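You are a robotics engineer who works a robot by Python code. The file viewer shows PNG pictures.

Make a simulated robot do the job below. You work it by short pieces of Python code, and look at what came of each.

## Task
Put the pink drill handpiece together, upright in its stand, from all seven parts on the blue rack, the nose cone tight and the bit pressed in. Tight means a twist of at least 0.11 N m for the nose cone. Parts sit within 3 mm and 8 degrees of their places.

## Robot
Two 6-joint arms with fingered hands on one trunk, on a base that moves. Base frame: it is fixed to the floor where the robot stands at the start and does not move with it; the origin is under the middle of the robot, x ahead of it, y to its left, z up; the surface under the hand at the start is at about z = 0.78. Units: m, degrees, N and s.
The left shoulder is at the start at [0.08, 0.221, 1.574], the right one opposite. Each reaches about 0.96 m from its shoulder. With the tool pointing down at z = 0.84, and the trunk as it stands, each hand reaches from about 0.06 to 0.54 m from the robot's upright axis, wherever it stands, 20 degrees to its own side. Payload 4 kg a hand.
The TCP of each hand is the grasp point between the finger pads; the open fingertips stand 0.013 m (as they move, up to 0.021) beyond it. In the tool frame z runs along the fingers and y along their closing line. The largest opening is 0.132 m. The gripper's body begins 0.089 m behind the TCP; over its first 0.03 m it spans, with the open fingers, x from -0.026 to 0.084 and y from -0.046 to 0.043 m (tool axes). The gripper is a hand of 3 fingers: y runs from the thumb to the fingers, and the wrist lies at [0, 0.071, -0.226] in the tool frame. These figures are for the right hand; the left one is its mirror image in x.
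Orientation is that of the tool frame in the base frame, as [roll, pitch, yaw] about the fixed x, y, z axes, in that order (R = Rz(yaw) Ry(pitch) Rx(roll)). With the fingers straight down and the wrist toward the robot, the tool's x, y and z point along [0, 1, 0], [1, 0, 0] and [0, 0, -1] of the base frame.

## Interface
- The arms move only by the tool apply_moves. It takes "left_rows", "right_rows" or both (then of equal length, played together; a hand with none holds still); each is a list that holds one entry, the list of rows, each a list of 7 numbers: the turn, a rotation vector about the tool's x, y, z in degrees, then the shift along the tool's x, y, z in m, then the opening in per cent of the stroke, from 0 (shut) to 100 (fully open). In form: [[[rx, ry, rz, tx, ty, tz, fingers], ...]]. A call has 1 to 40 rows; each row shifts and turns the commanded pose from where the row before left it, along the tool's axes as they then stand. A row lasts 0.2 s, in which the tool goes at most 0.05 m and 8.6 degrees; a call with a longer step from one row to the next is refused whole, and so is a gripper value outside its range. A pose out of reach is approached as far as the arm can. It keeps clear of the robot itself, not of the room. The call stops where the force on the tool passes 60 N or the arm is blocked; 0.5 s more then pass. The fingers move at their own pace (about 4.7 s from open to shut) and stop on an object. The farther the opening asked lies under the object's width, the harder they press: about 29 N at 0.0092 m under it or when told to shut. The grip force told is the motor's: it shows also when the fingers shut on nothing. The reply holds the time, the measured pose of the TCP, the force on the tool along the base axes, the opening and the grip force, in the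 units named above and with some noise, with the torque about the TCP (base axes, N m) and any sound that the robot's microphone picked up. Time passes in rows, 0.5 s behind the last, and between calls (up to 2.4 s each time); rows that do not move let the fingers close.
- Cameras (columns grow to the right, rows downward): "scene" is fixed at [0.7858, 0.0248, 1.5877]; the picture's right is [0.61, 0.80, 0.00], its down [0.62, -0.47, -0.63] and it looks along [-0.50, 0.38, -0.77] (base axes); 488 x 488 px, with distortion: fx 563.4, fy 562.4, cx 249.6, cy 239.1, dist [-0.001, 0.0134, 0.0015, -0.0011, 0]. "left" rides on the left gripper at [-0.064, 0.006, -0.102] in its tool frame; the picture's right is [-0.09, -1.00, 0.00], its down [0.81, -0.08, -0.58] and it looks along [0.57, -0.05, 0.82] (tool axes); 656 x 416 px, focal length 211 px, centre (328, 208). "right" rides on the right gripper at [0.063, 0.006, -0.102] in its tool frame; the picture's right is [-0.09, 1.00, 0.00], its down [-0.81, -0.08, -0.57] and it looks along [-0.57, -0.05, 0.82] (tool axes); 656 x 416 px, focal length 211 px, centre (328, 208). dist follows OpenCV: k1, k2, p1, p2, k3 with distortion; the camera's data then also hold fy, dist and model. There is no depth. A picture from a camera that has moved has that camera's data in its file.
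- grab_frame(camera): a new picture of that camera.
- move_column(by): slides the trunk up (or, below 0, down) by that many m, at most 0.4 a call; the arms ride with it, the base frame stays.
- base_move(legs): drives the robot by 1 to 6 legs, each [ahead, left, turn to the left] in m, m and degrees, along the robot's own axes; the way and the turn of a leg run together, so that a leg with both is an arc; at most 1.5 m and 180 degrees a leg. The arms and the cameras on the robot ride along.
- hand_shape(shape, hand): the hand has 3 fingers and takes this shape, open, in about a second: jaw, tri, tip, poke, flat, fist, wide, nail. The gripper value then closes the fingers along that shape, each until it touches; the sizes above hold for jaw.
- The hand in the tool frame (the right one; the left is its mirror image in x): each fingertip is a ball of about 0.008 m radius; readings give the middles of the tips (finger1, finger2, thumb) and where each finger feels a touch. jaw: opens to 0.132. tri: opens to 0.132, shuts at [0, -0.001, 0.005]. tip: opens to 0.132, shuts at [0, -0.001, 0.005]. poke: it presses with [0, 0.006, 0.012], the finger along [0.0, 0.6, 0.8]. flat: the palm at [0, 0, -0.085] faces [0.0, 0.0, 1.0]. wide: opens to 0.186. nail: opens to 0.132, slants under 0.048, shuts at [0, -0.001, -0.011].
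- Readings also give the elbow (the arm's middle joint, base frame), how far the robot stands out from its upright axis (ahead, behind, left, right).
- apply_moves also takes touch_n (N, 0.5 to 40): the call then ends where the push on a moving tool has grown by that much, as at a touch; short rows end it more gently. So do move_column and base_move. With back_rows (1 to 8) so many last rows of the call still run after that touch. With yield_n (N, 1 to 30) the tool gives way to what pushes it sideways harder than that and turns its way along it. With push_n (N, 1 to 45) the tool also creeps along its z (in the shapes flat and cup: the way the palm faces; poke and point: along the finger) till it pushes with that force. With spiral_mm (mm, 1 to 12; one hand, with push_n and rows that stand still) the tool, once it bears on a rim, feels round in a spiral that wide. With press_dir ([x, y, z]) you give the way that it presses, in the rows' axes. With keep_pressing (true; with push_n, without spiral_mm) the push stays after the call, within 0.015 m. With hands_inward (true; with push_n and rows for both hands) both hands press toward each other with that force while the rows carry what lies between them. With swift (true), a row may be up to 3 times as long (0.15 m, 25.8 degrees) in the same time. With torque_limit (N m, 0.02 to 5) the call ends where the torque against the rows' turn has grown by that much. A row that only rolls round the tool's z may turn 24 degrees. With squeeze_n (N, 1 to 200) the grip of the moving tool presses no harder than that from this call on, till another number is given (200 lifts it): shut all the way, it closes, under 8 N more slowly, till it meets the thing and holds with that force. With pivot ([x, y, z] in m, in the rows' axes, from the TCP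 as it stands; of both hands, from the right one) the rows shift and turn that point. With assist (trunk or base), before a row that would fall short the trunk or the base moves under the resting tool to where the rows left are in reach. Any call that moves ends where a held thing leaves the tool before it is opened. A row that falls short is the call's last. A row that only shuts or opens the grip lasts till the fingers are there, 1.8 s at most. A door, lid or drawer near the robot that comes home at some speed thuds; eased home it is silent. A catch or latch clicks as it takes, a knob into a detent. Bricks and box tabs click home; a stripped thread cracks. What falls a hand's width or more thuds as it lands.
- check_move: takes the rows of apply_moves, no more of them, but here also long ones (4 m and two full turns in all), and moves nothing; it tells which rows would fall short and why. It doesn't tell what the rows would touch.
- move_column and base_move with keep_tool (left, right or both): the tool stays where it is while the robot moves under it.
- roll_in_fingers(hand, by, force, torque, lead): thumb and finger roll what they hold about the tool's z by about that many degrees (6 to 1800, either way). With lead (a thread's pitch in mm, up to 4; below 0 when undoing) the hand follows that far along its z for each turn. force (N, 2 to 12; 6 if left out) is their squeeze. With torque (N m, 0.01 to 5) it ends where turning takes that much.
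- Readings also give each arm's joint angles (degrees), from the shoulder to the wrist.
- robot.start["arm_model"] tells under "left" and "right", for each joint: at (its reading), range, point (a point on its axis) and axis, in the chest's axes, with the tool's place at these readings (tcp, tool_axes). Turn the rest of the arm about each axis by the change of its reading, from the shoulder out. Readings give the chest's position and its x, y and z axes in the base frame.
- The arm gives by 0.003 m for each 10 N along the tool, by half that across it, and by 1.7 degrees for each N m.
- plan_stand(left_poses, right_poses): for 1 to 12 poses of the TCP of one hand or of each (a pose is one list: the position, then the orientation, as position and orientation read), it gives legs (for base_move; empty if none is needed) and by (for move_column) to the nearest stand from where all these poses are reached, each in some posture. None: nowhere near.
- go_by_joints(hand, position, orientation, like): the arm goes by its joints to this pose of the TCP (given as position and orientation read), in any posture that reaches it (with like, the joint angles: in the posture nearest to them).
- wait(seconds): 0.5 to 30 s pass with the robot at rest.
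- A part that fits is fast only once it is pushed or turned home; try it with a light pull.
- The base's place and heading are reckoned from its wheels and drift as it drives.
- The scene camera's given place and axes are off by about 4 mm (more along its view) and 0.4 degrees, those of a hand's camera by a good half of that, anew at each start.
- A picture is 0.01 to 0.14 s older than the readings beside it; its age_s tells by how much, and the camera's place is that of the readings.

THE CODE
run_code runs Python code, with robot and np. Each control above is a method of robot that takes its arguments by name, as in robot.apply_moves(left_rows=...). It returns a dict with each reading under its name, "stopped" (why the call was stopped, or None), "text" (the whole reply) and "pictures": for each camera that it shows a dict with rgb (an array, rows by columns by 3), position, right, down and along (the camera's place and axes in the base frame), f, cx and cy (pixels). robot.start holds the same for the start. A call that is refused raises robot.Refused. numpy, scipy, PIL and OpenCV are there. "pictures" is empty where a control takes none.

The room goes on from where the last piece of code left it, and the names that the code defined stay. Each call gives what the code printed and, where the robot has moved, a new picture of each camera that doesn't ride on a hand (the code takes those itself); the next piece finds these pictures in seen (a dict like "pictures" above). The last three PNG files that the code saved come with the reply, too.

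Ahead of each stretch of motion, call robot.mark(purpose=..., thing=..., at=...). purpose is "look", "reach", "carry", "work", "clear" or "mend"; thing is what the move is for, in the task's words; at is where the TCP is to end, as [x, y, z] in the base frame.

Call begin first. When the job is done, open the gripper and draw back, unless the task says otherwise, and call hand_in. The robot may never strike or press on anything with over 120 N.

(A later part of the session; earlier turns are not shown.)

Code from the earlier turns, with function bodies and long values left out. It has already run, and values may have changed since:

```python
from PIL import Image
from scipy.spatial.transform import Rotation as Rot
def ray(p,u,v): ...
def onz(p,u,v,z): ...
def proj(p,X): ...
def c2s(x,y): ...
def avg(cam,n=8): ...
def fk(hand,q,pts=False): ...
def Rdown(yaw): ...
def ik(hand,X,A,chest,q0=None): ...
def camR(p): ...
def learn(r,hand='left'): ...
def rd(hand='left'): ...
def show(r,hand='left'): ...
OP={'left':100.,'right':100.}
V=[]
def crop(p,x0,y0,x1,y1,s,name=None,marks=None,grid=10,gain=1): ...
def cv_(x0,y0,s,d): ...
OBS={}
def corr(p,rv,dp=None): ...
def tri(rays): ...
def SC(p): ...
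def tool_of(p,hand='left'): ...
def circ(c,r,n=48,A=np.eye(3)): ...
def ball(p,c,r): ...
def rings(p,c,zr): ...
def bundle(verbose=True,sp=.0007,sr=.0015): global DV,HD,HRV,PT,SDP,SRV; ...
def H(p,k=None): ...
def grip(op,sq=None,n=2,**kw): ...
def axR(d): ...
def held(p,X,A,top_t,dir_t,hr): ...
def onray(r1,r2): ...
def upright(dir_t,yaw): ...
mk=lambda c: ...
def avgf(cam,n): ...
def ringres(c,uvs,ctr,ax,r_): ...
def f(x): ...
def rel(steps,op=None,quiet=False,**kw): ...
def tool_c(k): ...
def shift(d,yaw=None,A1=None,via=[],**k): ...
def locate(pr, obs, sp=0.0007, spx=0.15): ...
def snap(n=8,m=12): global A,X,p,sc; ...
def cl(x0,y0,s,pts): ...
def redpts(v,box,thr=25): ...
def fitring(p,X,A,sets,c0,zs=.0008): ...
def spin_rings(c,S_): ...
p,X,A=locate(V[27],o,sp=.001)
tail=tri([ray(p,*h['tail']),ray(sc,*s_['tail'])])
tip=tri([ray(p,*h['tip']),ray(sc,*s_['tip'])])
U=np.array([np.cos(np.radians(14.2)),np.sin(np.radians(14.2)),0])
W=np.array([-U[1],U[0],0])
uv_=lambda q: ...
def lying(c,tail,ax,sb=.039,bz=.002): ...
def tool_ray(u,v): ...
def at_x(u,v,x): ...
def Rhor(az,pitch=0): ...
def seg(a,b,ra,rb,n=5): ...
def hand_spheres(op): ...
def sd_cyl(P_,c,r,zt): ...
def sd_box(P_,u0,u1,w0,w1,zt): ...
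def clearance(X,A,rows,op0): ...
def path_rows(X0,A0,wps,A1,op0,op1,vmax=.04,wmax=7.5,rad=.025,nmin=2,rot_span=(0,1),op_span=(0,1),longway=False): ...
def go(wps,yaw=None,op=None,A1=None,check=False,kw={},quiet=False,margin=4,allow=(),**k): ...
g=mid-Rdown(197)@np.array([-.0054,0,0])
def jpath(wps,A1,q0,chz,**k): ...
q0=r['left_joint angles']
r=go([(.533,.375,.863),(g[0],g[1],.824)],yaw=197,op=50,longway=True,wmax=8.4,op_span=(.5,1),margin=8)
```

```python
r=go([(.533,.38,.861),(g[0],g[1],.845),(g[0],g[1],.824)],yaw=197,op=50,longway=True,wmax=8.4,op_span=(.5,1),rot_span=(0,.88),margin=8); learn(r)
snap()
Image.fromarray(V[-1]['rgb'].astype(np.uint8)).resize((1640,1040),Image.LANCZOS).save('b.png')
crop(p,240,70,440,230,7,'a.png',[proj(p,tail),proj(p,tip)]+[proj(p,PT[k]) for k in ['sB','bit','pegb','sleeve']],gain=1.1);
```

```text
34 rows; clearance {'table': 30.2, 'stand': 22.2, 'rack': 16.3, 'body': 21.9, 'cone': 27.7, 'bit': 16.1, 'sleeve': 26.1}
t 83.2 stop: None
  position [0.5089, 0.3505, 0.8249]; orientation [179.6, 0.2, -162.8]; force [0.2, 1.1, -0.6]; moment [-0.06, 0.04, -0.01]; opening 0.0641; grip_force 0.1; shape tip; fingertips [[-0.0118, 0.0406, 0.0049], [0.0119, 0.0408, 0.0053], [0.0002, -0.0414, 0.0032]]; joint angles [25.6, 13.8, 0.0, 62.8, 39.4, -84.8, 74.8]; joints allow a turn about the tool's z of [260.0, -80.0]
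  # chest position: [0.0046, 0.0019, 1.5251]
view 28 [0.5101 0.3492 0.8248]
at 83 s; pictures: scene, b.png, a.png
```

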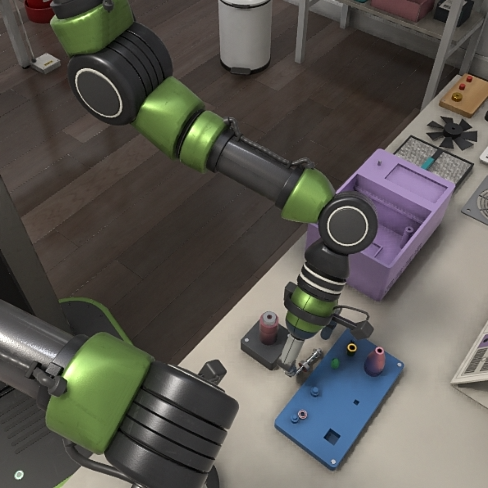

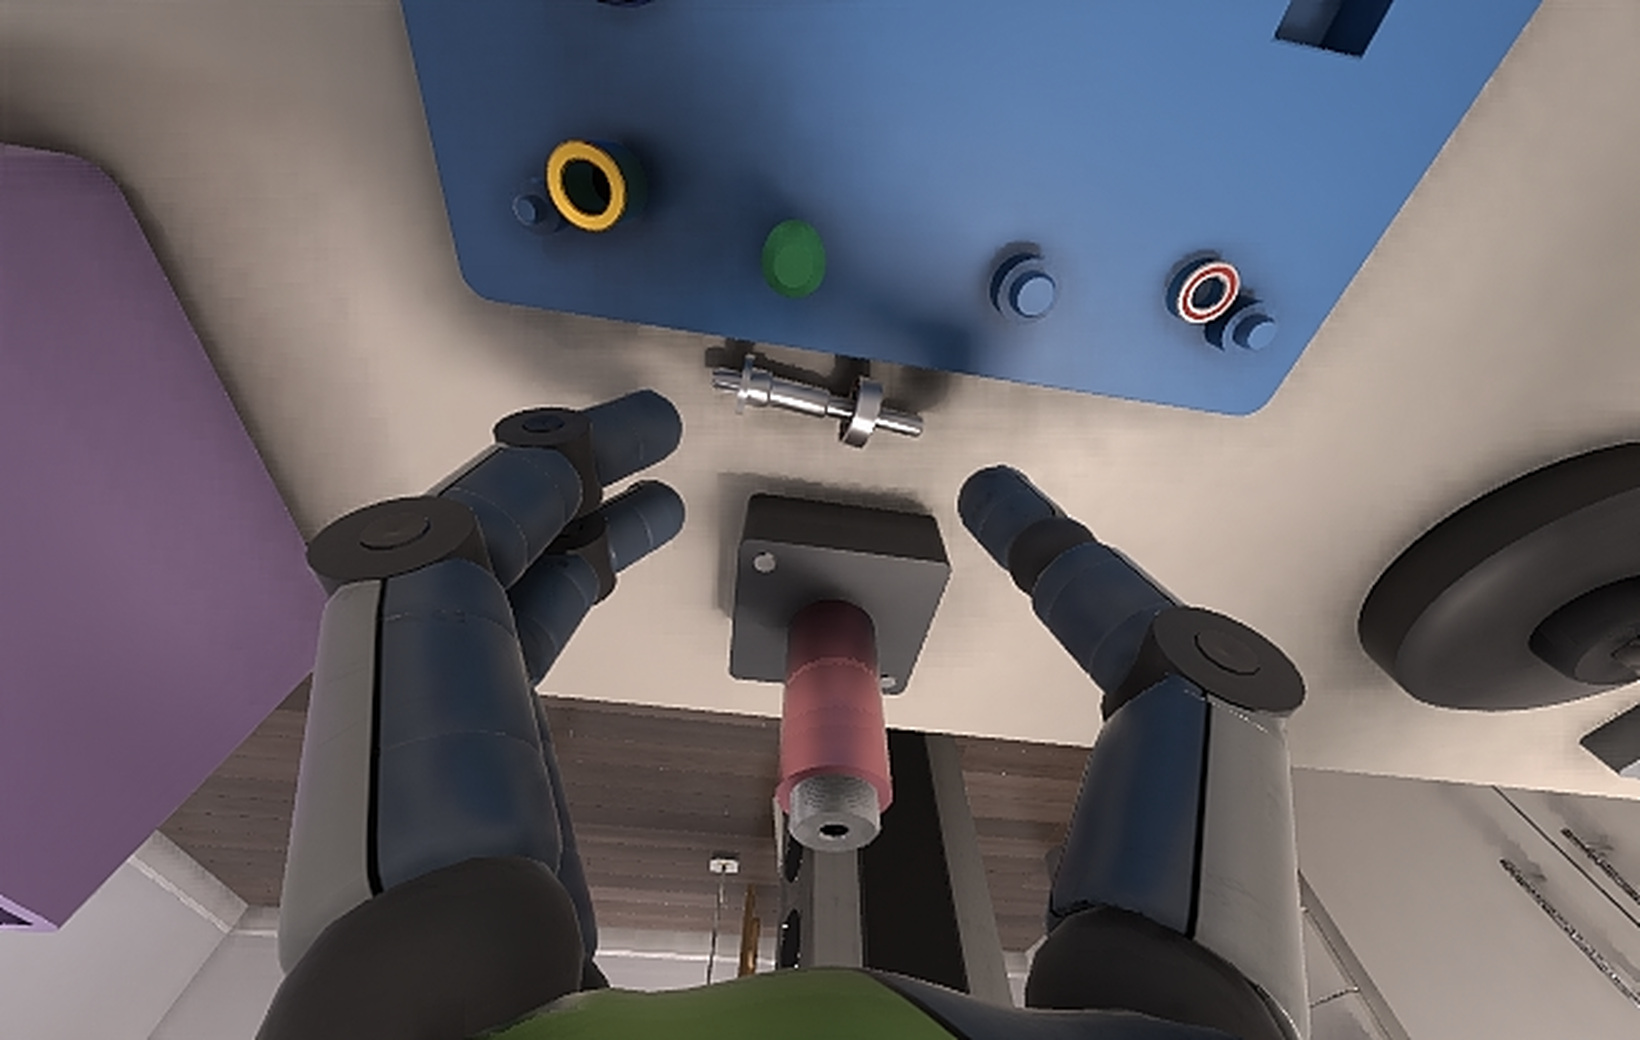

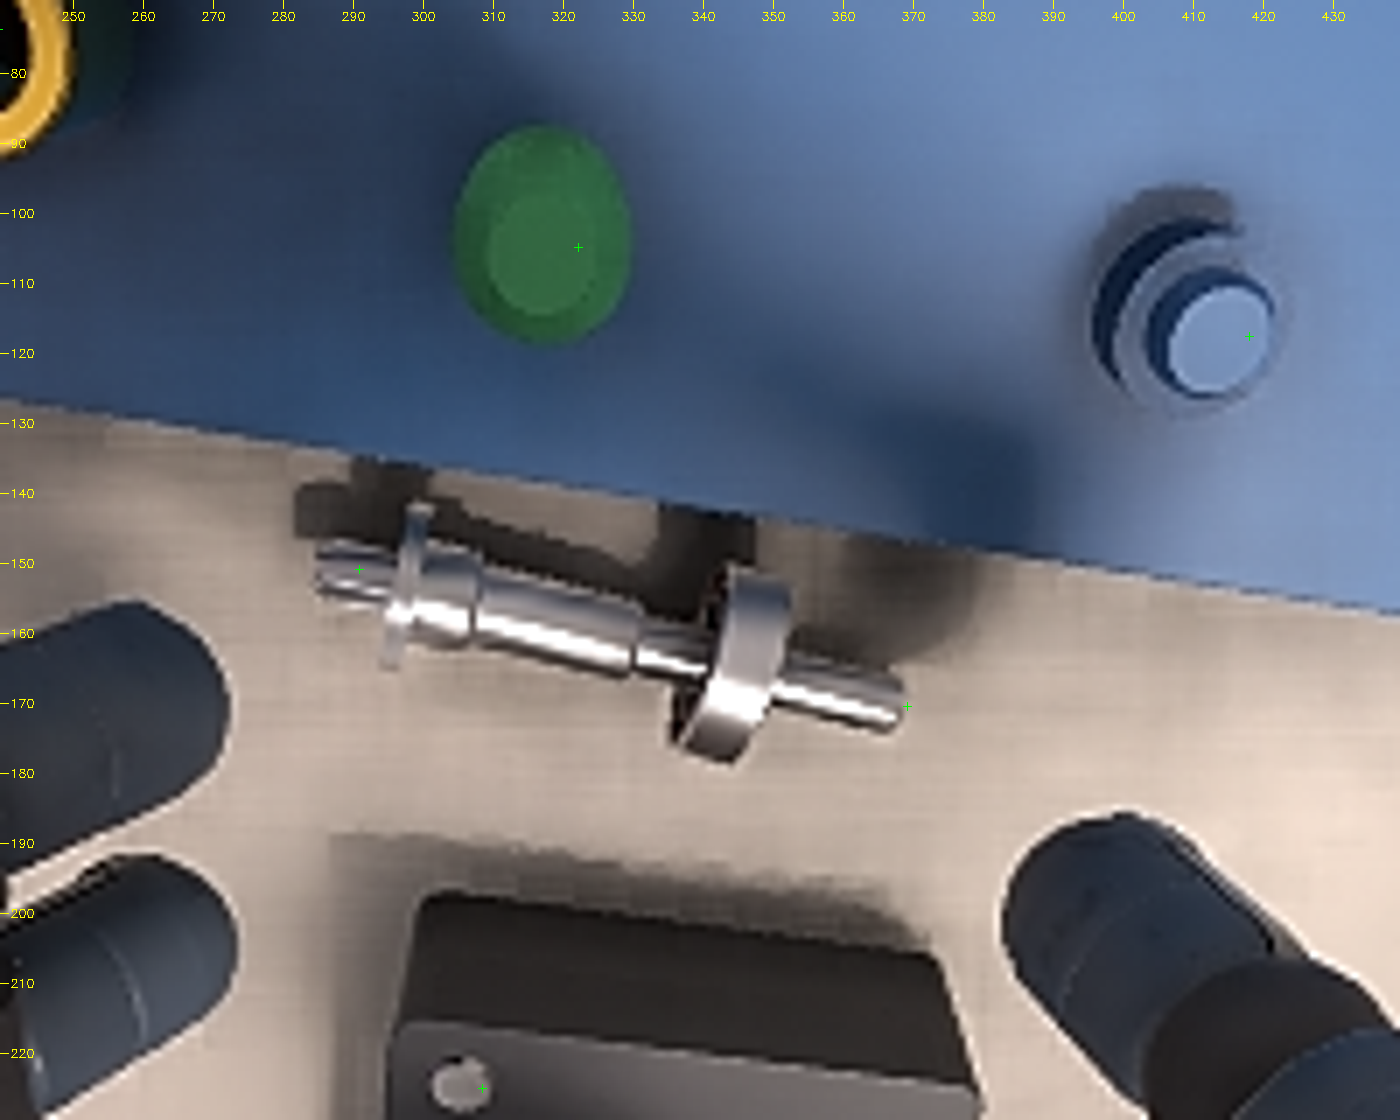

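```python
o=cv_(240,70,7,dict(bit=(541,254),pegb=(1220,341),sB=(461,1086)));o.update(cv_(0,0,2.5,dict(sleeve=(587,185),pegsl=(527,208),bs=(1209,292),pegs=(1260,333),btop=(834,829))));OBS[28]=o
bundle(True,sp=.0007)
BT=PT['btop'].copy();ST=(PT['sA']+PT['sB'])/2
p=H(V[28],28);X,A=tool_c(28);sc=SC(avgf('scene',16))
h=cv_(240,70,7,dict(tail=(316,568),tip=(902,706),fl=(396,586),sh=(636,642),b0=(703,660),b1=(762,675)))
p27=H(V[27],27);h27=cv_(170,115,10,dict(tail=(948,252),fl=(880,296),tip=(446,638)))
for k in h27: print(k,tri([ray(p,*h[k]),ray(p27,*h27[k])]))
tail=onz(p,*h['tail'],.7892);tip=onz(p,*h['tip'],.7878);print(tail,tip,np.linalg.norm(tip-tail),np.degrees(np.arctan2(*(tail-tip)[1::-1])))
for k in h: print(k,np.linalg.norm(onz(p,*h[k],.7887)-tail))
print(A.T@(tail-X),A.T@(tip-X))
for z in [.78,.781,.782]: print(z,uv_(onz(p,*cl(240,70,7,[(700,924)])[0],z)))
print(uv_(onz(p,*cl(240,70,7,[(700,1052)])[0],.806)))
tips=np.array([[-.0118,.0406,.005],[.0118,.0406,.005],[0,-.0412,.004]])
crop(p,230,130,430,230,7,'a.png',[ball(p,X+A@t,r_) for t,r_ in zip(tips,[.0075,.0075,.0082])],gain=1.5);
```

```text
rms 0.12387636707786444 [-0.3961  0.1585 -0.2054] [0.1226 0.4595 0.0156] [-0.0009  0.0006  0.0015] HD [-0.0019  0.0009  0.    ]
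0 [ 0.06  0.02 -0.03] [-0.3   0.08 -0.17]
1 [0.   0.02 0.03] [-0.11  0.33  0.07]
2 [ 0.02 -0.04 -0.05] [-0.62 -0.21  0.39]
3 [0.02 0.03 0.02] [-0.01 -0.02  0.14]
7 [ 0.   -0.01  0.  ] [ 0.05 -0.03 -0.15]
8 [-0.02 -0.02  0.  ] [ 0.21 -0.5   0.22]
9 [ 0.02  0.02 -0.01] [-0.33 -0.03 -0.49]
10 [ 0.   -0.05 -0.01] [-0.63 -0.89 -0.22]
11 [-0.05 -0.01 -0.  ] [ 0.33 -0.27 -0.45]
14 [-0.07  0.01  0.06] [1.11 0.32 0.4 ]
19 [ 0.03  0.02 -0.04] [-0.56  0.38 -0.53]
20 [ 0.03  0.01 -0.  ] [-0.22  0.66 -0.57]
23 [-0.04  0.05 -0.  ] [0.58 0.28 0.53]
26 [-0.01 -0.01 -0.  ] [ 0.01 -0.16  0.24]
27 [-0.02  0.01 -0.02] [0.49 0.23 0.85]
28 [-0.02 -0.03  0.05] [ 0.   -0.17 -0.3 ]
bb [0.5502 0.3348 0.8023]
bit [0.5522 0.3731 0.8223]
body [0.6279 0.2992 0.8599]
bs [0.5791 0.286  0.8017]
btop [0.4535 0.3228 0.8689]
cone [0.5885 0.421  0.8532]
flange [0.6121 0.3624 0.7988]
h1 [0.4432 0.3287 0.805 ]
h2 [0.4599 0.3325 0.8052]
h3 [0.4636 0.3165 0.8057]
h4 [0.4474 0.3128 0.8064]
pegb [0.564  0.3234 0.8081]
pegs [0.5767 0.2727 0.8074]
pegsl [0.539  0.4246 0.8072]
rs1 [0.6088 0.4575 0.7976]
sA [0.436  0.2935 0.8068]
sB [0.4711 0.3519 0.8066]
sleeve [0.5483 0.4126 0.8123]
spin [0.6122 0.3624 0.8491]
tail [0.513  0.3823 0.7913]
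fl [0.5135 0.3749 0.7892]
tip [0.5202 0.3226 0.7851]
[0.5123 0.3826 0.7892] [0.521  0.3233 0.7878] 0.059908859128595324 98.27335714921232
tail 0.0005436693990327619
tip 0.05961167026783391
fl 0.007707314424237945
sh 0.03167018359217558
b0 0.03862662288539963
b1 0.044810383924194744
[-0.0121  0.0312  0.0355] [-0.0029 -0.028   0.0366]
0.78 [ 0.031  -0.0016  0.78  ]
0.781 [ 0.0316 -0.0014  0.781 ]
0.782 [ 0.0323 -0.0012  0.782 ]
[ 0.032  -0.0003  0.806 ]
at 83 s; pictures: a.png
```

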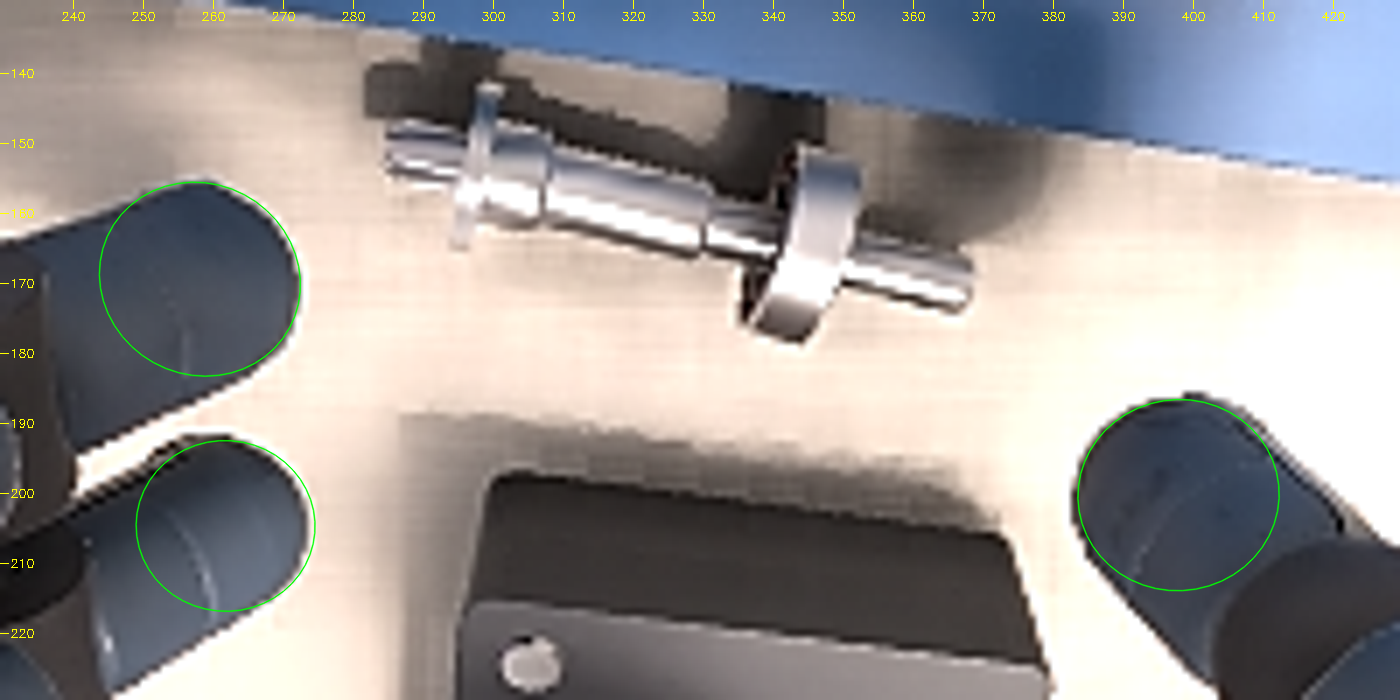

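```python
ZT=.7815
d=A@np.array([-.0015,.0015,0])
steps=[[d[0]/2,d[1]/2,-.004]]*2+[[0,0,-.005]]*3+[[0,0,-.0015]]*8
print(clearance(X,A,[[0,0,0,*(A.T@np.array(s)),50] for s in steps[:-3]],50))
r=rel(steps,touch_n=2)
snap()
tips=np.array([[-.0118,.0406,.005],[0,-.0412,.004]])
crop(p,230,120,440,260,7,'a.png',[proj(p,X+tips@A.T)],gain=1.3)
crop(sc,275,320,345,395,12,'b.png',gain=1.2);
```

```text
{'table': -0.0, 'stand': 19.4, 'rack': 4.4, 'box': 110.8, 'body': 10.1, 'cone': 39.9, 'bit': 32.8, 'sleeve': 23.4, 'rhand': 113.8}
t 86.2 stop: stopped in row 13 (left hand): the force on the tool changed by as much as was asked; the commanded pose now lies on the row's line, as far along as the tool got
  position [0.5112, 0.3522, 0.7936]; orientation [179.6, 0.2, -162.8]; force [-0.1, -0.3, 1.0]; moment [0.05, -0.01, 0.04]; opening 0.0655; grip_force 0.1; shape tip; fingertips [[-0.0118, 0.0406, 0.0049], [0.0119, 0.0408, 0.0053], [0.0004, -0.0426, 0.0034]]; touch [None, [0.0125, 0.0416, 0.0137], [0.0011, -0.0461, 0.0134]]; joint angles [25.7, 16.7, 0.0, 53.1, 39.9, -79.7, 70.4]; joints allow a turn about the tool's z of [80.0, -80.0]
  # chest position: [0.0046, 0.0019, 1.5251]
  # stopped in row 13 (left hand): the force on the tool changed by as much as was asked; the commanded pose now lies on the row's line, as far along as the tool got
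view 29 [0.5113 0.3502 0.7947]
at 86 s; pictures: scene, a.png, b.png
```

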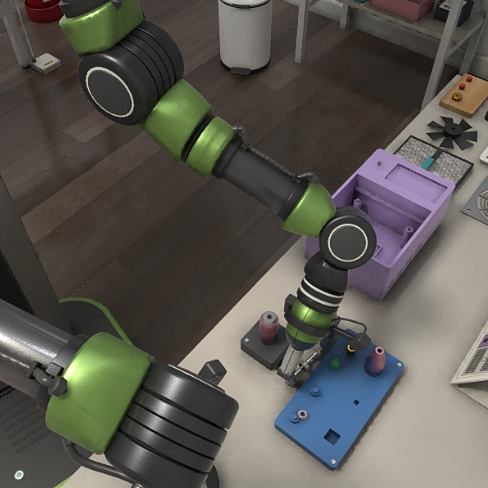

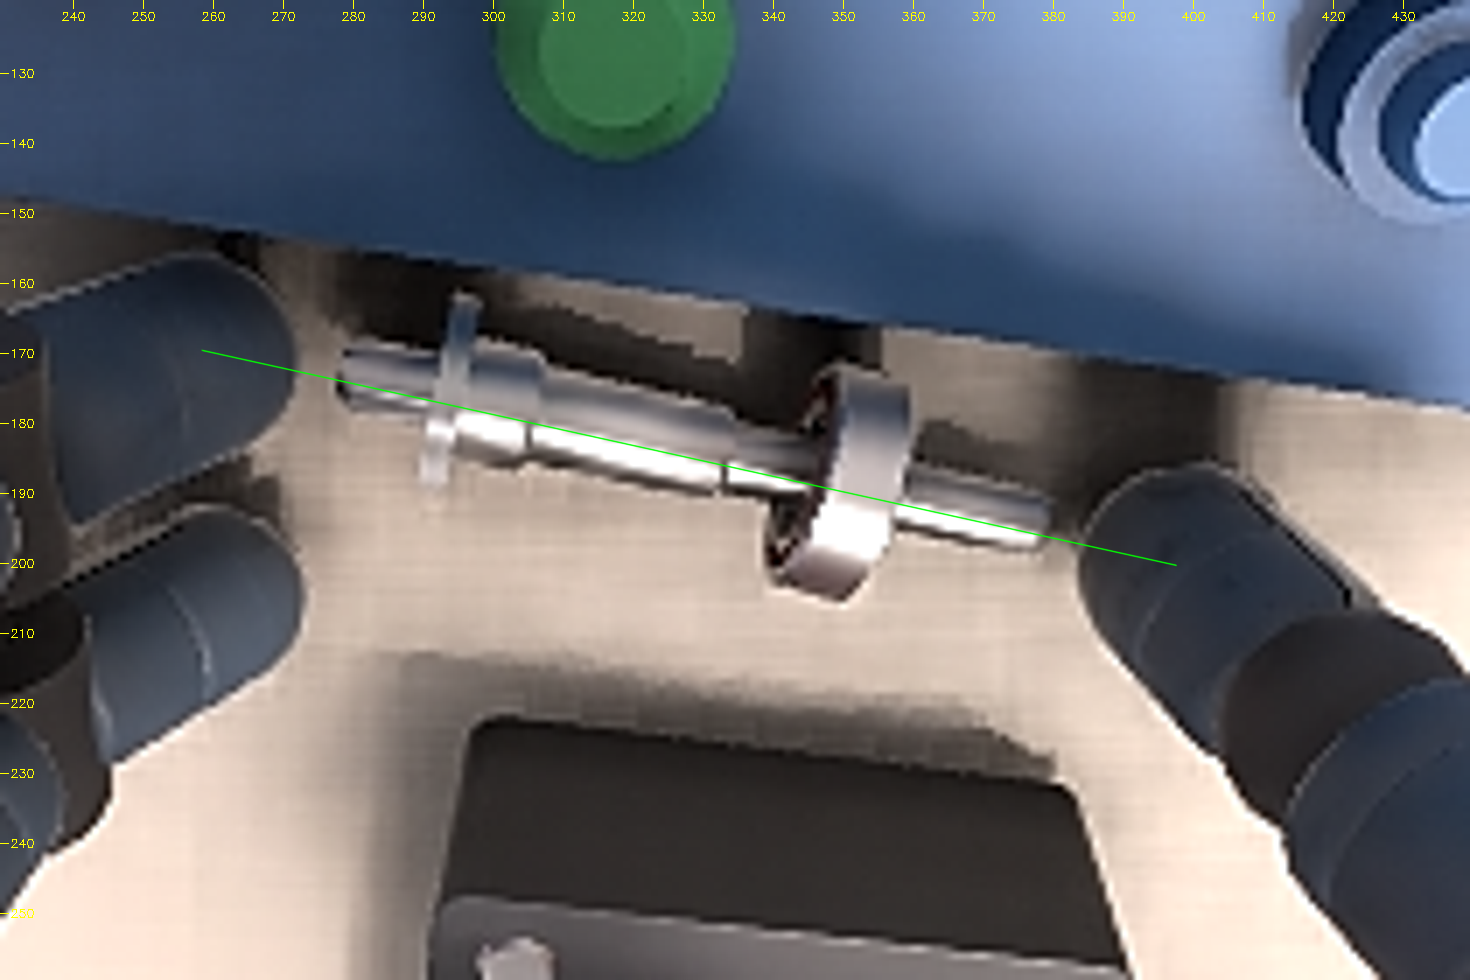

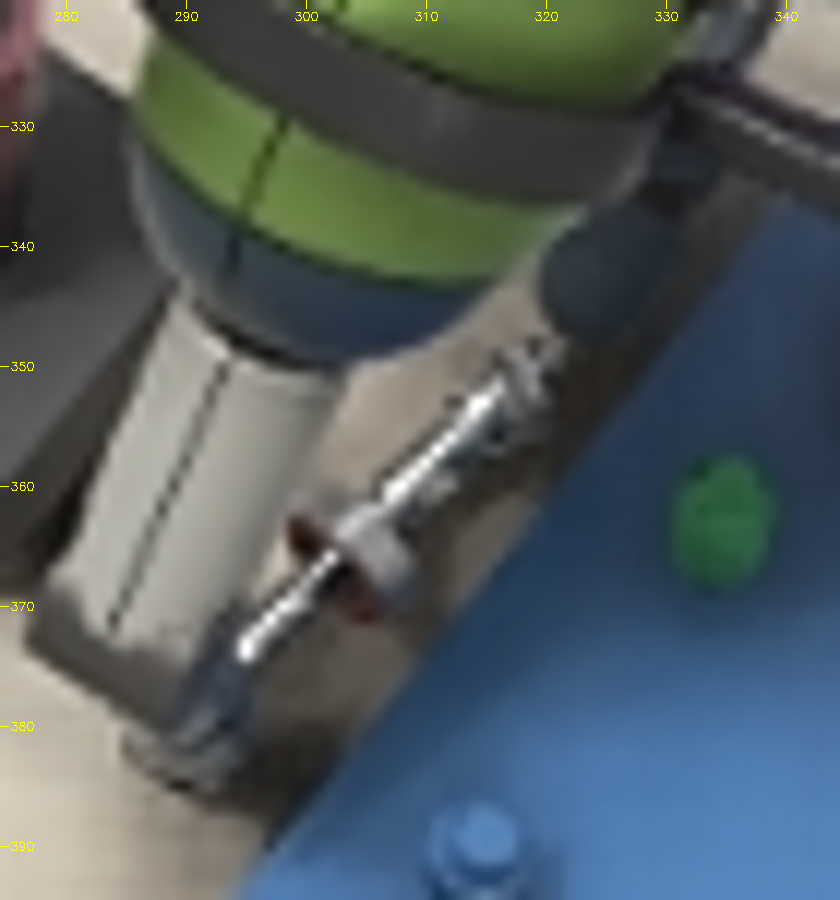

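```python
r=grip(38,8,3)
snap()
a=crop(p,240,135,430,230,7,None,gain=1.3)
print(r.get('left_touch'))
Image.fromarray(a).save('a.png')
crop(sc,275,320,345,395,12,'b.png',gain=1.2);
```

```text
t 87.9 stop: stopped in row 3 (left hand): the held thing left the tool; the commanded pose is now the measured one
  position [0.5112, 0.3523, 0.794]; orientation [179.6, 0.2, -162.8]; force [0.4, 0.0, 2.2]; mean force [0.18, -0.01, 1.58]; moment [-0.04, 0.01, 0.02]; opening 0.049; grip_force 0.1; shape tip; fingertips [[-0.0116, 0.0318, 0.0053], [0.0117, 0.0319, 0.0051], [-0.0001, -0.0348, 0.0036]]; touch [None, [0.0123, 0.032, 0.0145], [0.0014, -0.0377, 0.014]]; joint angles [25.8, 16.7, 0.0, 53.2, 40.0, -79.7, 70.4]; joints allow a turn about the tool's z of [80.0, -80.0]
  # chest position: [0.0044, 0.0018, 1.5251]
  # stopped in row 3 (left hand): the held thing left the tool; the commanded pose is now the measured one
view 30 [0.5114 0.3503 0.795 ]
[None, [0.0123, 0.032, 0.0145], [0.0014, -0.0377, 0.014]]
at 88 s; pictures: scene, a.png, b.png
```

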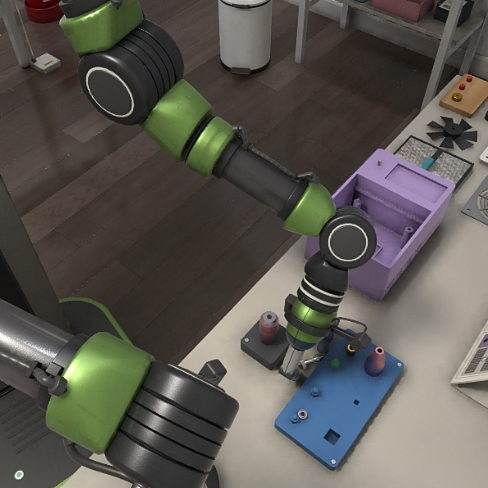

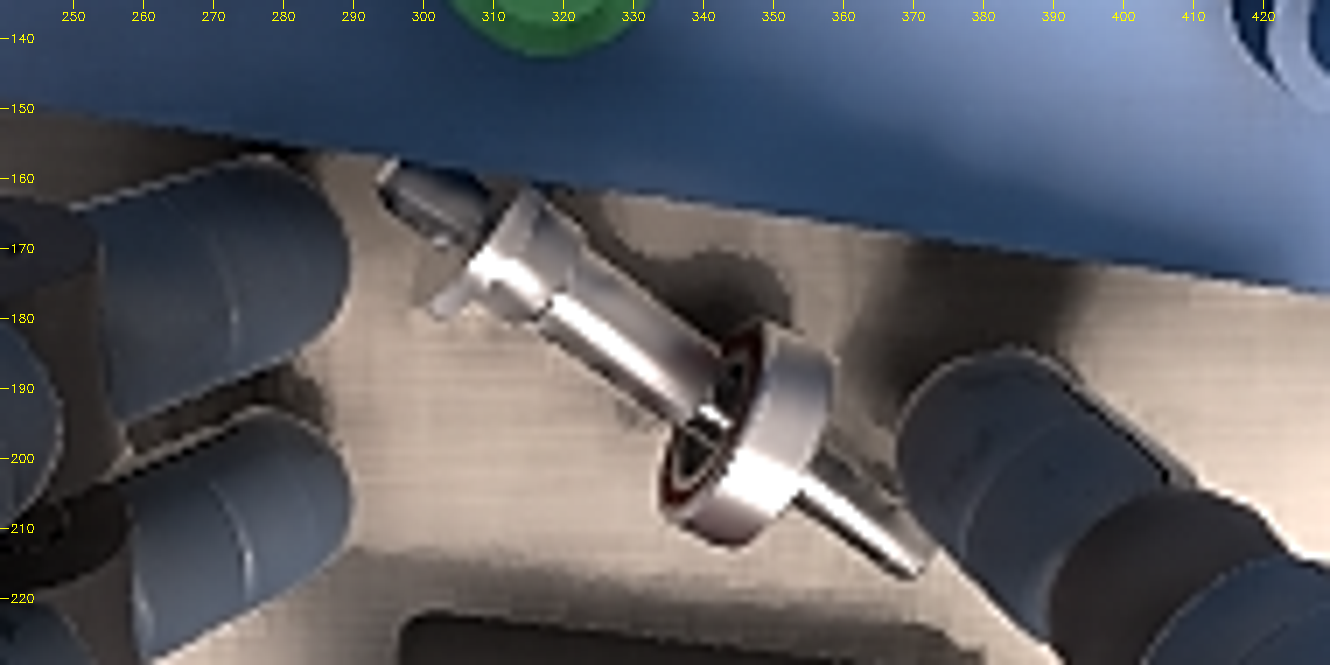

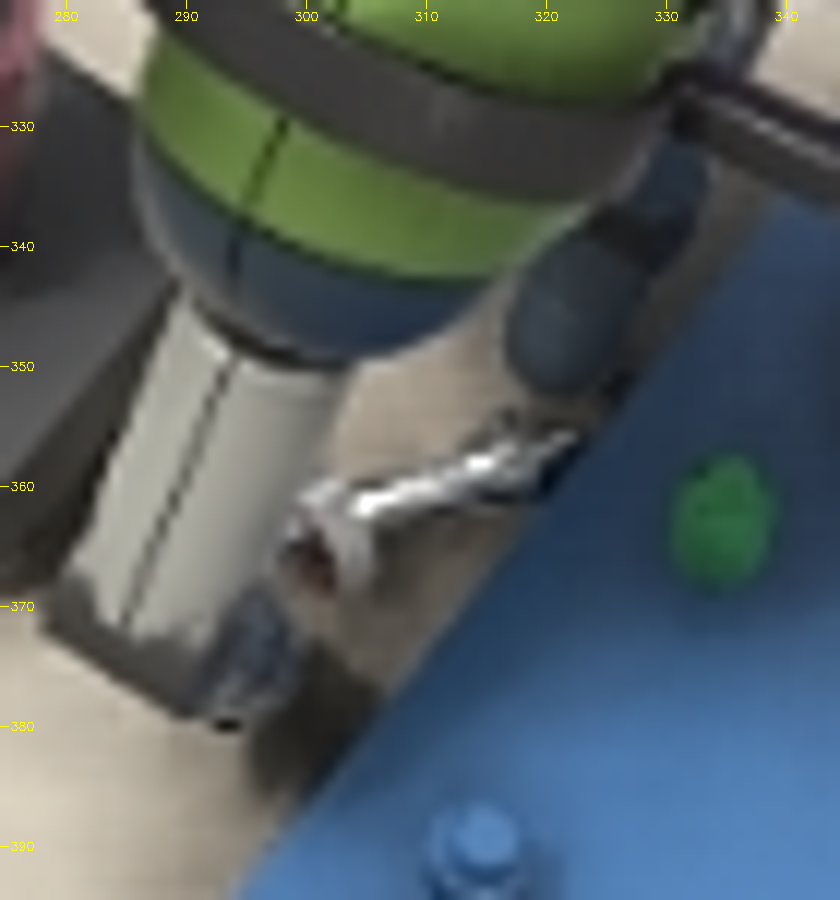

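```python
Xt=X.copy()
zt=lambda h_: X[2]-.0135+h_   # heights over the table, which the nails touch
h=cv_(240,135,7,dict(tail=(388,172),tip=(920,563),fl=(474,236),b0=(716,420),b1=(778,450)))
T={k:A.T@(onz(p,*h[k],zt(z_))-X) for k,z_ in dict(tail=.0082,tip=.0066,fl=.008,b0=.0095,b1=.0095).items()}
ax=T['tip']-T['tail'];L=np.linalg.norm(ax);ax/=L;print(L,ax,np.degrees(np.arctan2(ax[0],-ax[1])))
nrm=np.array([-ax[1],ax[0],0])
for k in T: print(k,T[k],'s',(T[k]-T['tail'])@ax,'lat',(T[k]-T['tail'])@nrm,uv_(X+A@T[k]))
f1=T['tail']+ax*.0006+nrm*.0106; th=T['tail']+ax*((T['b1']-T['tail'])@ax+.008)-nrm*.0113
print('finger1 wants',f1,'thumb wants',th,np.linalg.norm(f1-th))
print('psi',np.degrees(np.arctan2(*(-A@ax)[1::-1])))
crop(p,240,135,430,230,7,'a.png',lying(p,X+A@T['tail']-A@ax*.0013,A@ax,sb=.0013+(T['b0']-T['tail'])@ax),gain=1.3);
```

```text
0.05985287425054649 [ 0.5702 -0.8212  0.0213] 34.776599859601944
tail [-0.0196  0.0206  0.0054] s 0.0 lat 0.0 [0.0813 0.0342 0.7897]
tip [ 0.0145 -0.0286  0.0067] s 0.059852874250546494 lat -2.104323131945086e-19 [ 0.0499 -0.0167  0.7881]
fl [-0.0149  0.0138  0.0056] s 0.008274617919694844 lat 4.5606023689025707e-05 [0.0769 0.0272 0.7895]
b0 [-0.0008 -0.0073  0.004 ] s 0.03358073545379781 lat -0.00041852772004729666 [0.064  0.0053 0.791 ]
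b1 [ 0.0017 -0.0129  0.0039] s 0.03964270168981907 lat -0.0016399359189003236 [ 0.0619 -0.0005  0.791 ]
finger1 wants [-0.0106  0.0261  0.0055] thumb wants [-0.0017 -0.025   0.0065] 0.05188841766026899
psi 72.4614640306106
at 88 s; pictures: a.png
```

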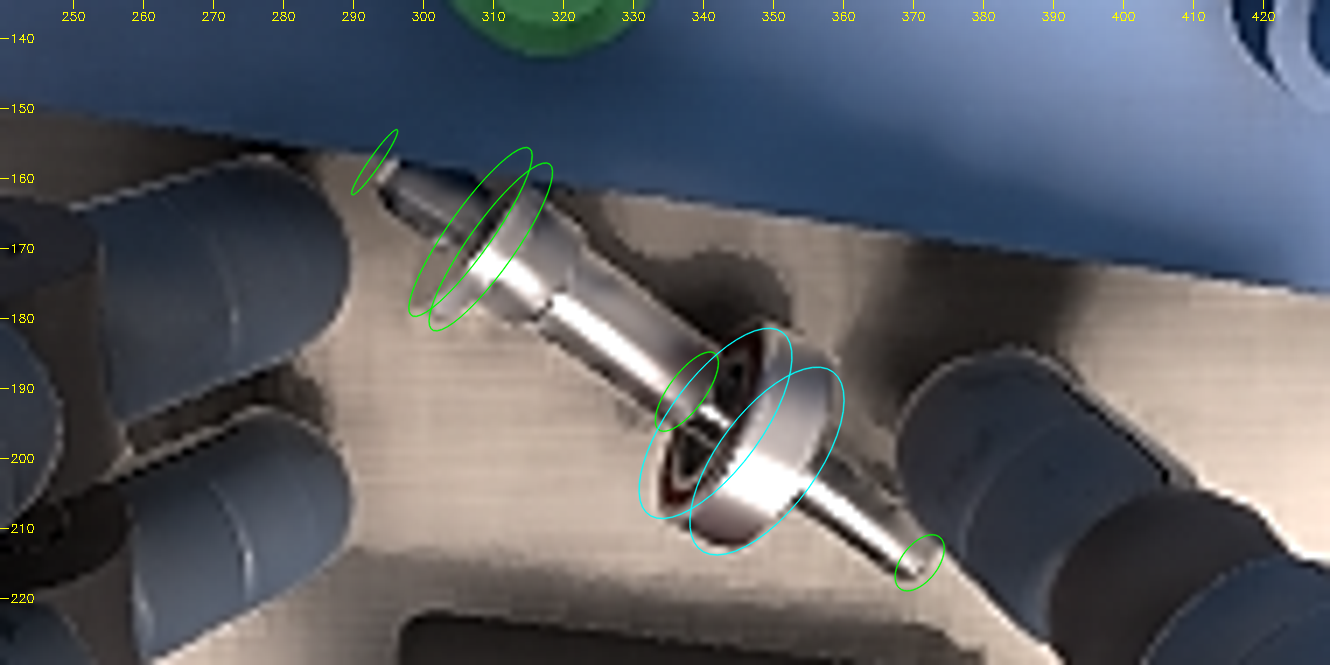

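```python
r=robot.apply_moves(left_rows=[[[0,0,0,.0015,.0008,-.001,35],[0,0,0,0,0,0,32],[0,0,0,0,0,0,29],[0,0,0,0,0,0,26.3],[0,0,0,0,0,0,26.3]]],squeeze_n=3);OP['left']=26.3;show(r)
snap()
crop(p,240,135,430,240,7,'a.png',gain=1.3);
```

```text
t 88.8 stop: stopped in row 2 (left hand): the held thing left the tool; the commanded pose is now the measured one
  position [0.5099, 0.3532, 0.7955]; orientation [179.6, 0.2, -162.8]; force [0.6, -0.2, 0.3]; moment [-0.03, 0.0, 0.03]; opening 0.0429; grip_force 0.2; shape tip; fingertips [[-0.0119, 0.029, 0.0049], [0.0118, 0.0293, 0.0049], [-0.001, -0.03, 0.0049]]; joint angles [25.9, 16.2, 0.0, 54.2, 39.8, -80.2, 70.6]; joints allow a turn about the tool's z of [260.0, -80.0]
  # chest position: [0.0034, 0.0022, 1.5235]
  # stopped in row 2 (left hand): the held thing left the tool; the commanded pose is now the measured one
view 31 [0.5101 0.3513 0.7963]
at 89 s; pictures: scene, a.png
```

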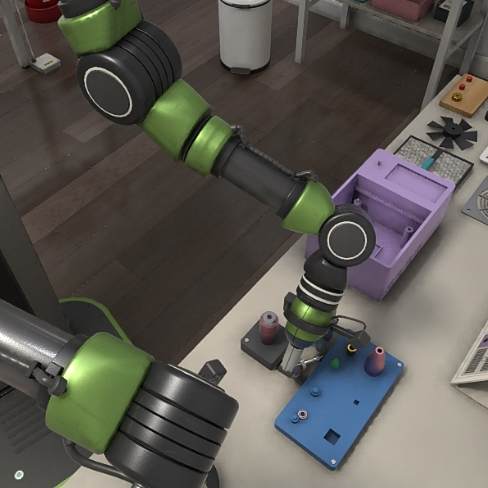

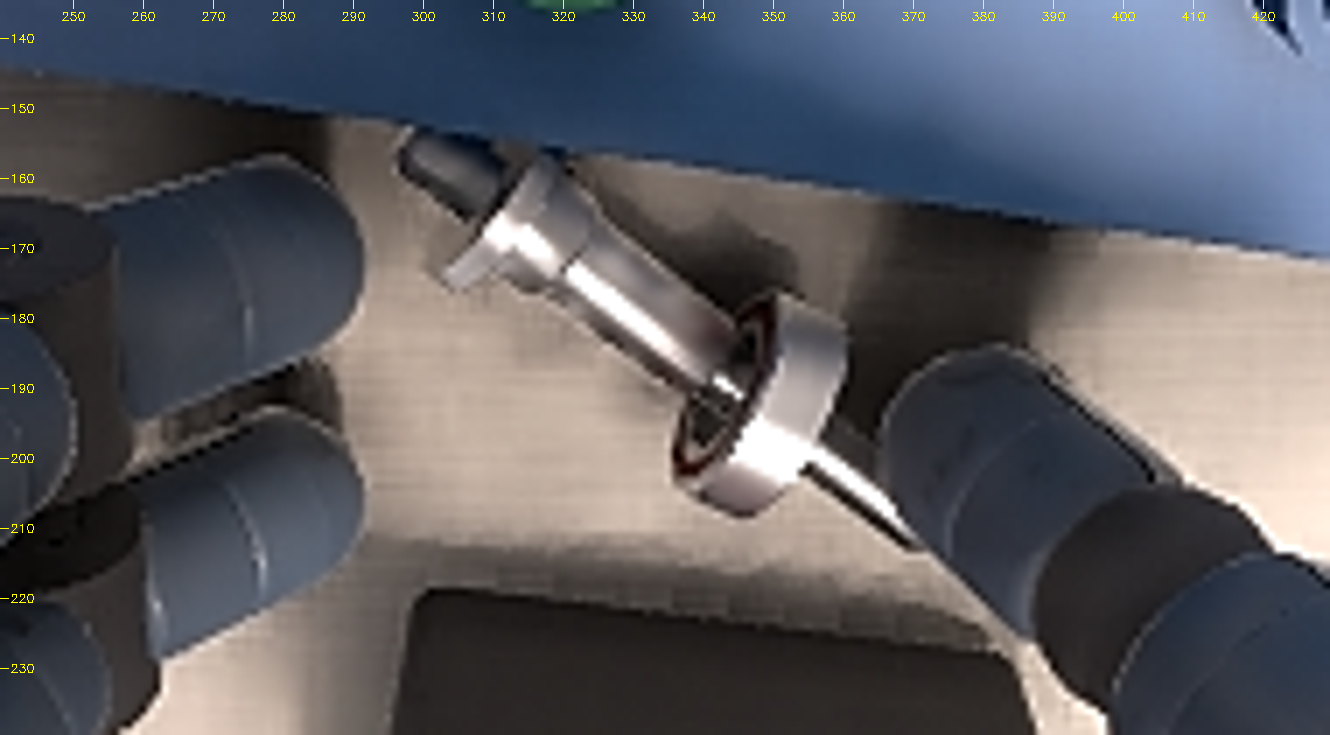

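```python
r=robot.apply_moves(left_rows=[[[0,0,0,-.0006,-.001,.0006,30],[0,0,0,0,0,0,26.3],[0,0,0,0,0,0,26.3]]],squeeze_n=3);OP['left']=26.3;show(r)
snap()
crop(p,240,135,430,240,7,'a.png',gain=1.3);
```

```text
t 89.8 stop: None
  position [0.5106, 0.3529, 0.7956]; orientation [179.6, 0.2, -162.8]; force [-0.3, 0.7, 0.1]; mean force [0.03, -0.58, -0.03]; moment [0.0, -0.05, 0.0]; opening 0.0344; grip_force 0.1; shape tip; fingertips [[-0.0119, 0.0247, 0.0051], [0.0122, 0.0252, 0.0056], [-0.0002, -0.0259, 0.0038]]; joint angles [25.7, 16.4, 0.0, 54.0, 39.9, -80.0, 70.7]; joints allow a turn about the tool's z of [110.0, -80.0]
  # chest position: [0.0036, 0.0023, 1.5235]
view 32 [0.5117 0.3511 0.7968]
at 96 s; pictures: scene, a.png
```

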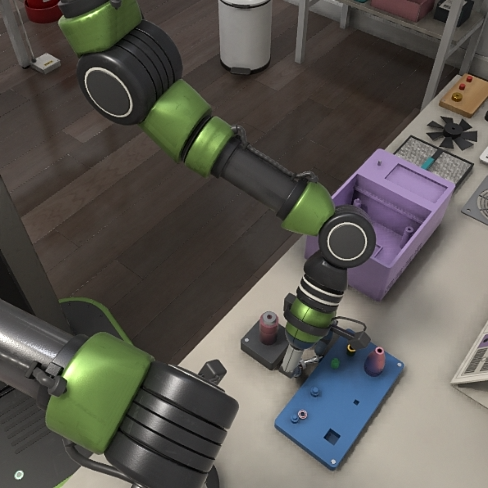

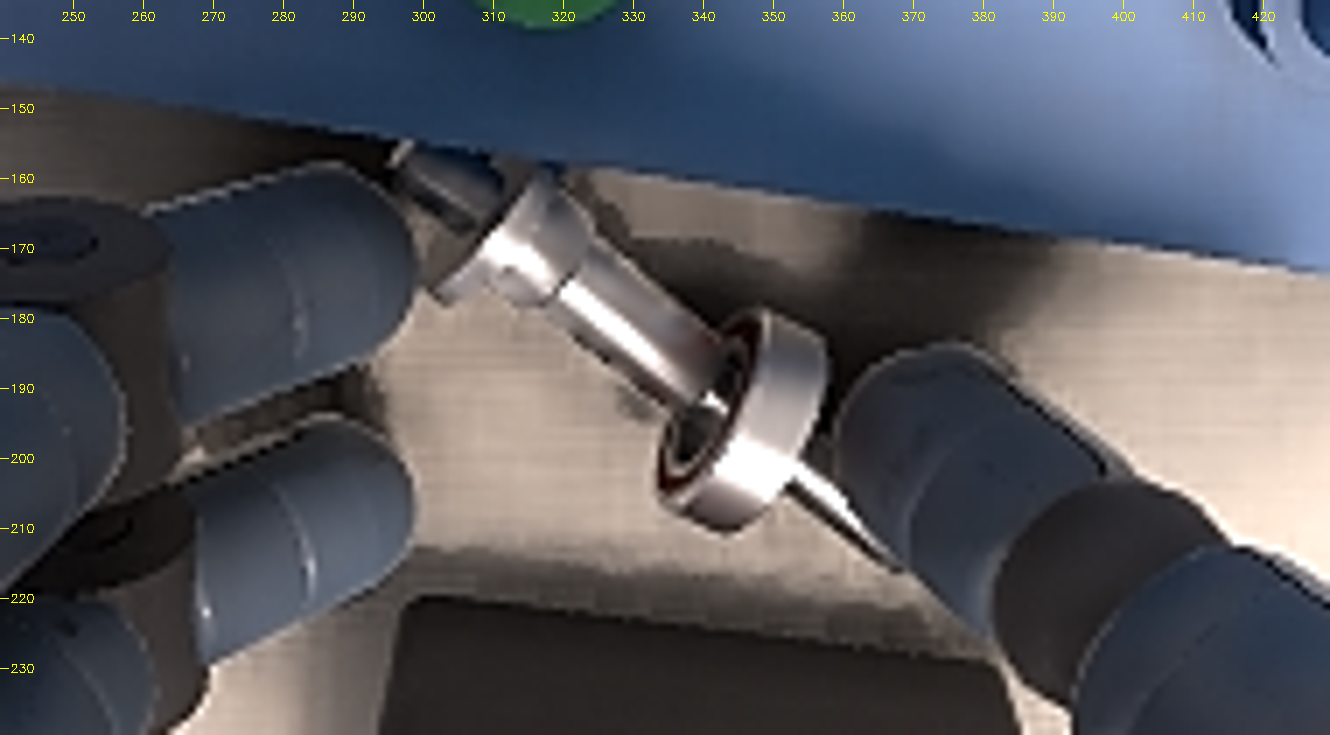

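```python
robot.mark(purpose='mend',thing='spindle',at=list(X+W*.068-U*.024))
r=rel([W*.002-[0,0,.0005]]+[W*.004]*6+[W*.002],op=23.8,touch_n=4)
snap()
crop(p,240,135,430,240,7,'a.png',gain=1.3);
```

```text
t 99.0 stop: None
  position [0.5047, 0.3793, 0.7961]; orientation [179.6, 0.2, -162.8]; force [-0.4, -0.1, 0.1]; moment [0.01, 0.01, -0.01]; opening 0.0332; grip_force 0.1; shape tip; fingertips [[-0.0119, 0.0239, 0.0042], [0.0118, 0.0239, 0.0046], [0.0003, -0.0248, 0.004]]; joint angles [29.2, 17.9, 0.0, 51.6, 39.2, -81.5, 67.6]; joints allow a turn about the tool's z of [70.0, -90.0]
  # chest position: [0.0036, 0.0024, 1.5235]
view 33 [0.5048 0.3777 0.7959]
at 99 s; pictures: scene, a.png
```

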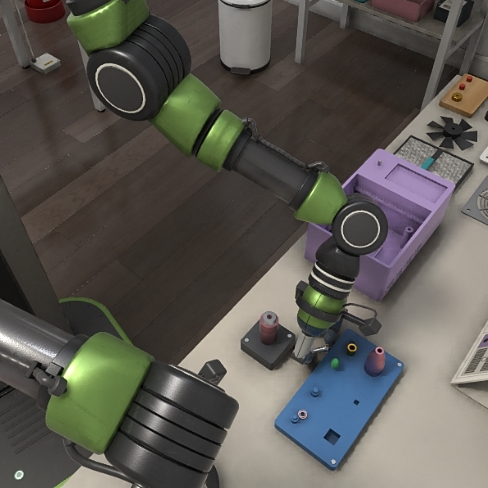

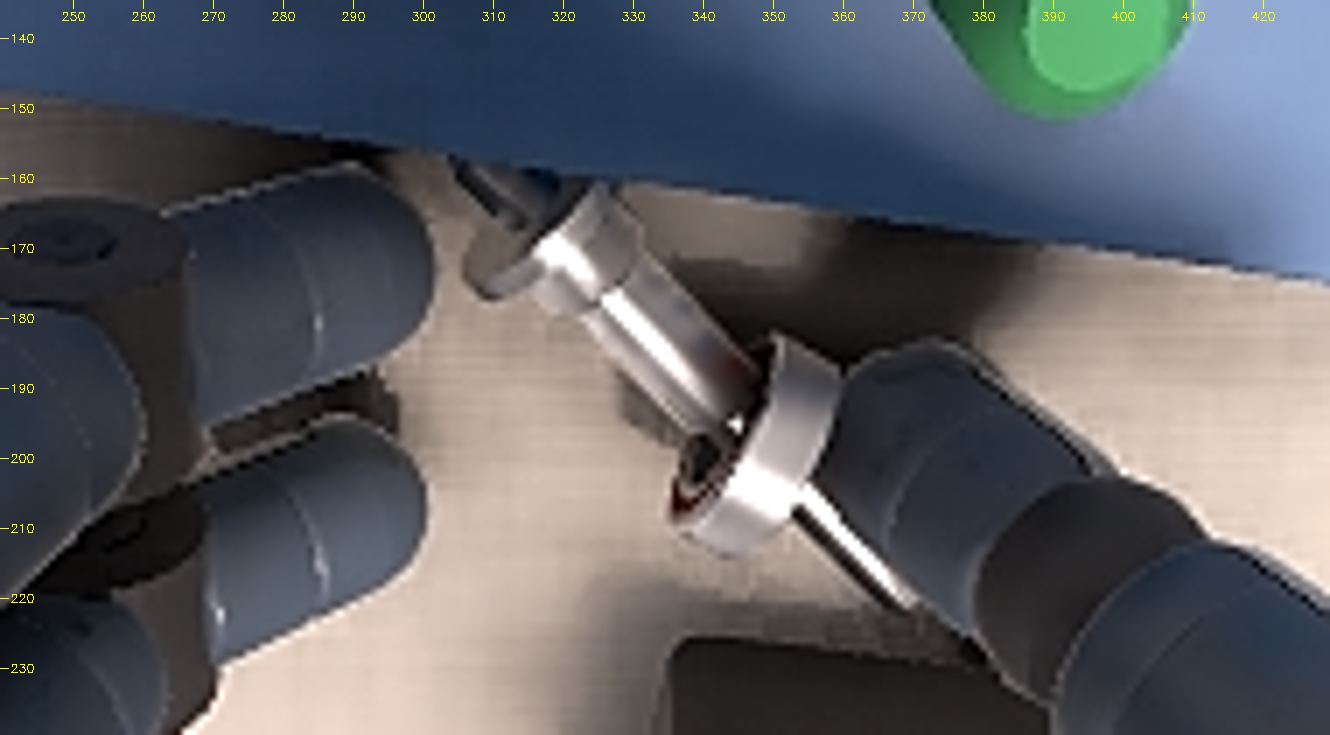

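```python
steps=[W*.002]+[W*.004]*4+[W*.0038-U*.001]+[W*.0033-U*.0022]*7+[W*.0016-U*.001]
print(clearance(X,A,[[0,0,0,*(A.T@np.array(s)),24] for s in steps],24))
r=rel(steps,touch_n=4)
snap()
crop(p,230,110,440,260,6,'a.png',gain=1.3)
crop(sc,270,285,360,375,10,'b.png',gain=1.2);
```

```text
{'table': 1.7, 'stand': 14.0, 'rack': 3.1, 'box': 41.6, 'body': 25.4, 'cone': 30.3, 'bit': 25.5, 'sleeve': 24.8, 'rhand': 147.4}
t 102.3 stop: None
  position [0.4766, 0.4205, 0.7954]; orientation [179.6, 0.2, -162.8]; force [0.0, -0.8, 1.0]; moment [0.04, 0.03, -0.02]; opening 0.0332; grip_force 0.2; shape tip; fingertips [[-0.0119, 0.0239, 0.0042], [0.0118, 0.0239, 0.0046], [0.0003, -0.0248, 0.004]]; joint angles [35.4, 17.4, 0.0, 52.6, 37.6, -85.4, 63.2]; joints allow a turn about the tool's z of [250.0, -90.0]
  # chest position: [0.0035, 0.0026, 1.5235]
view 34 [0.4748 0.4205 0.7967]
at 102 s; pictures: scene, a.png, b.png
```

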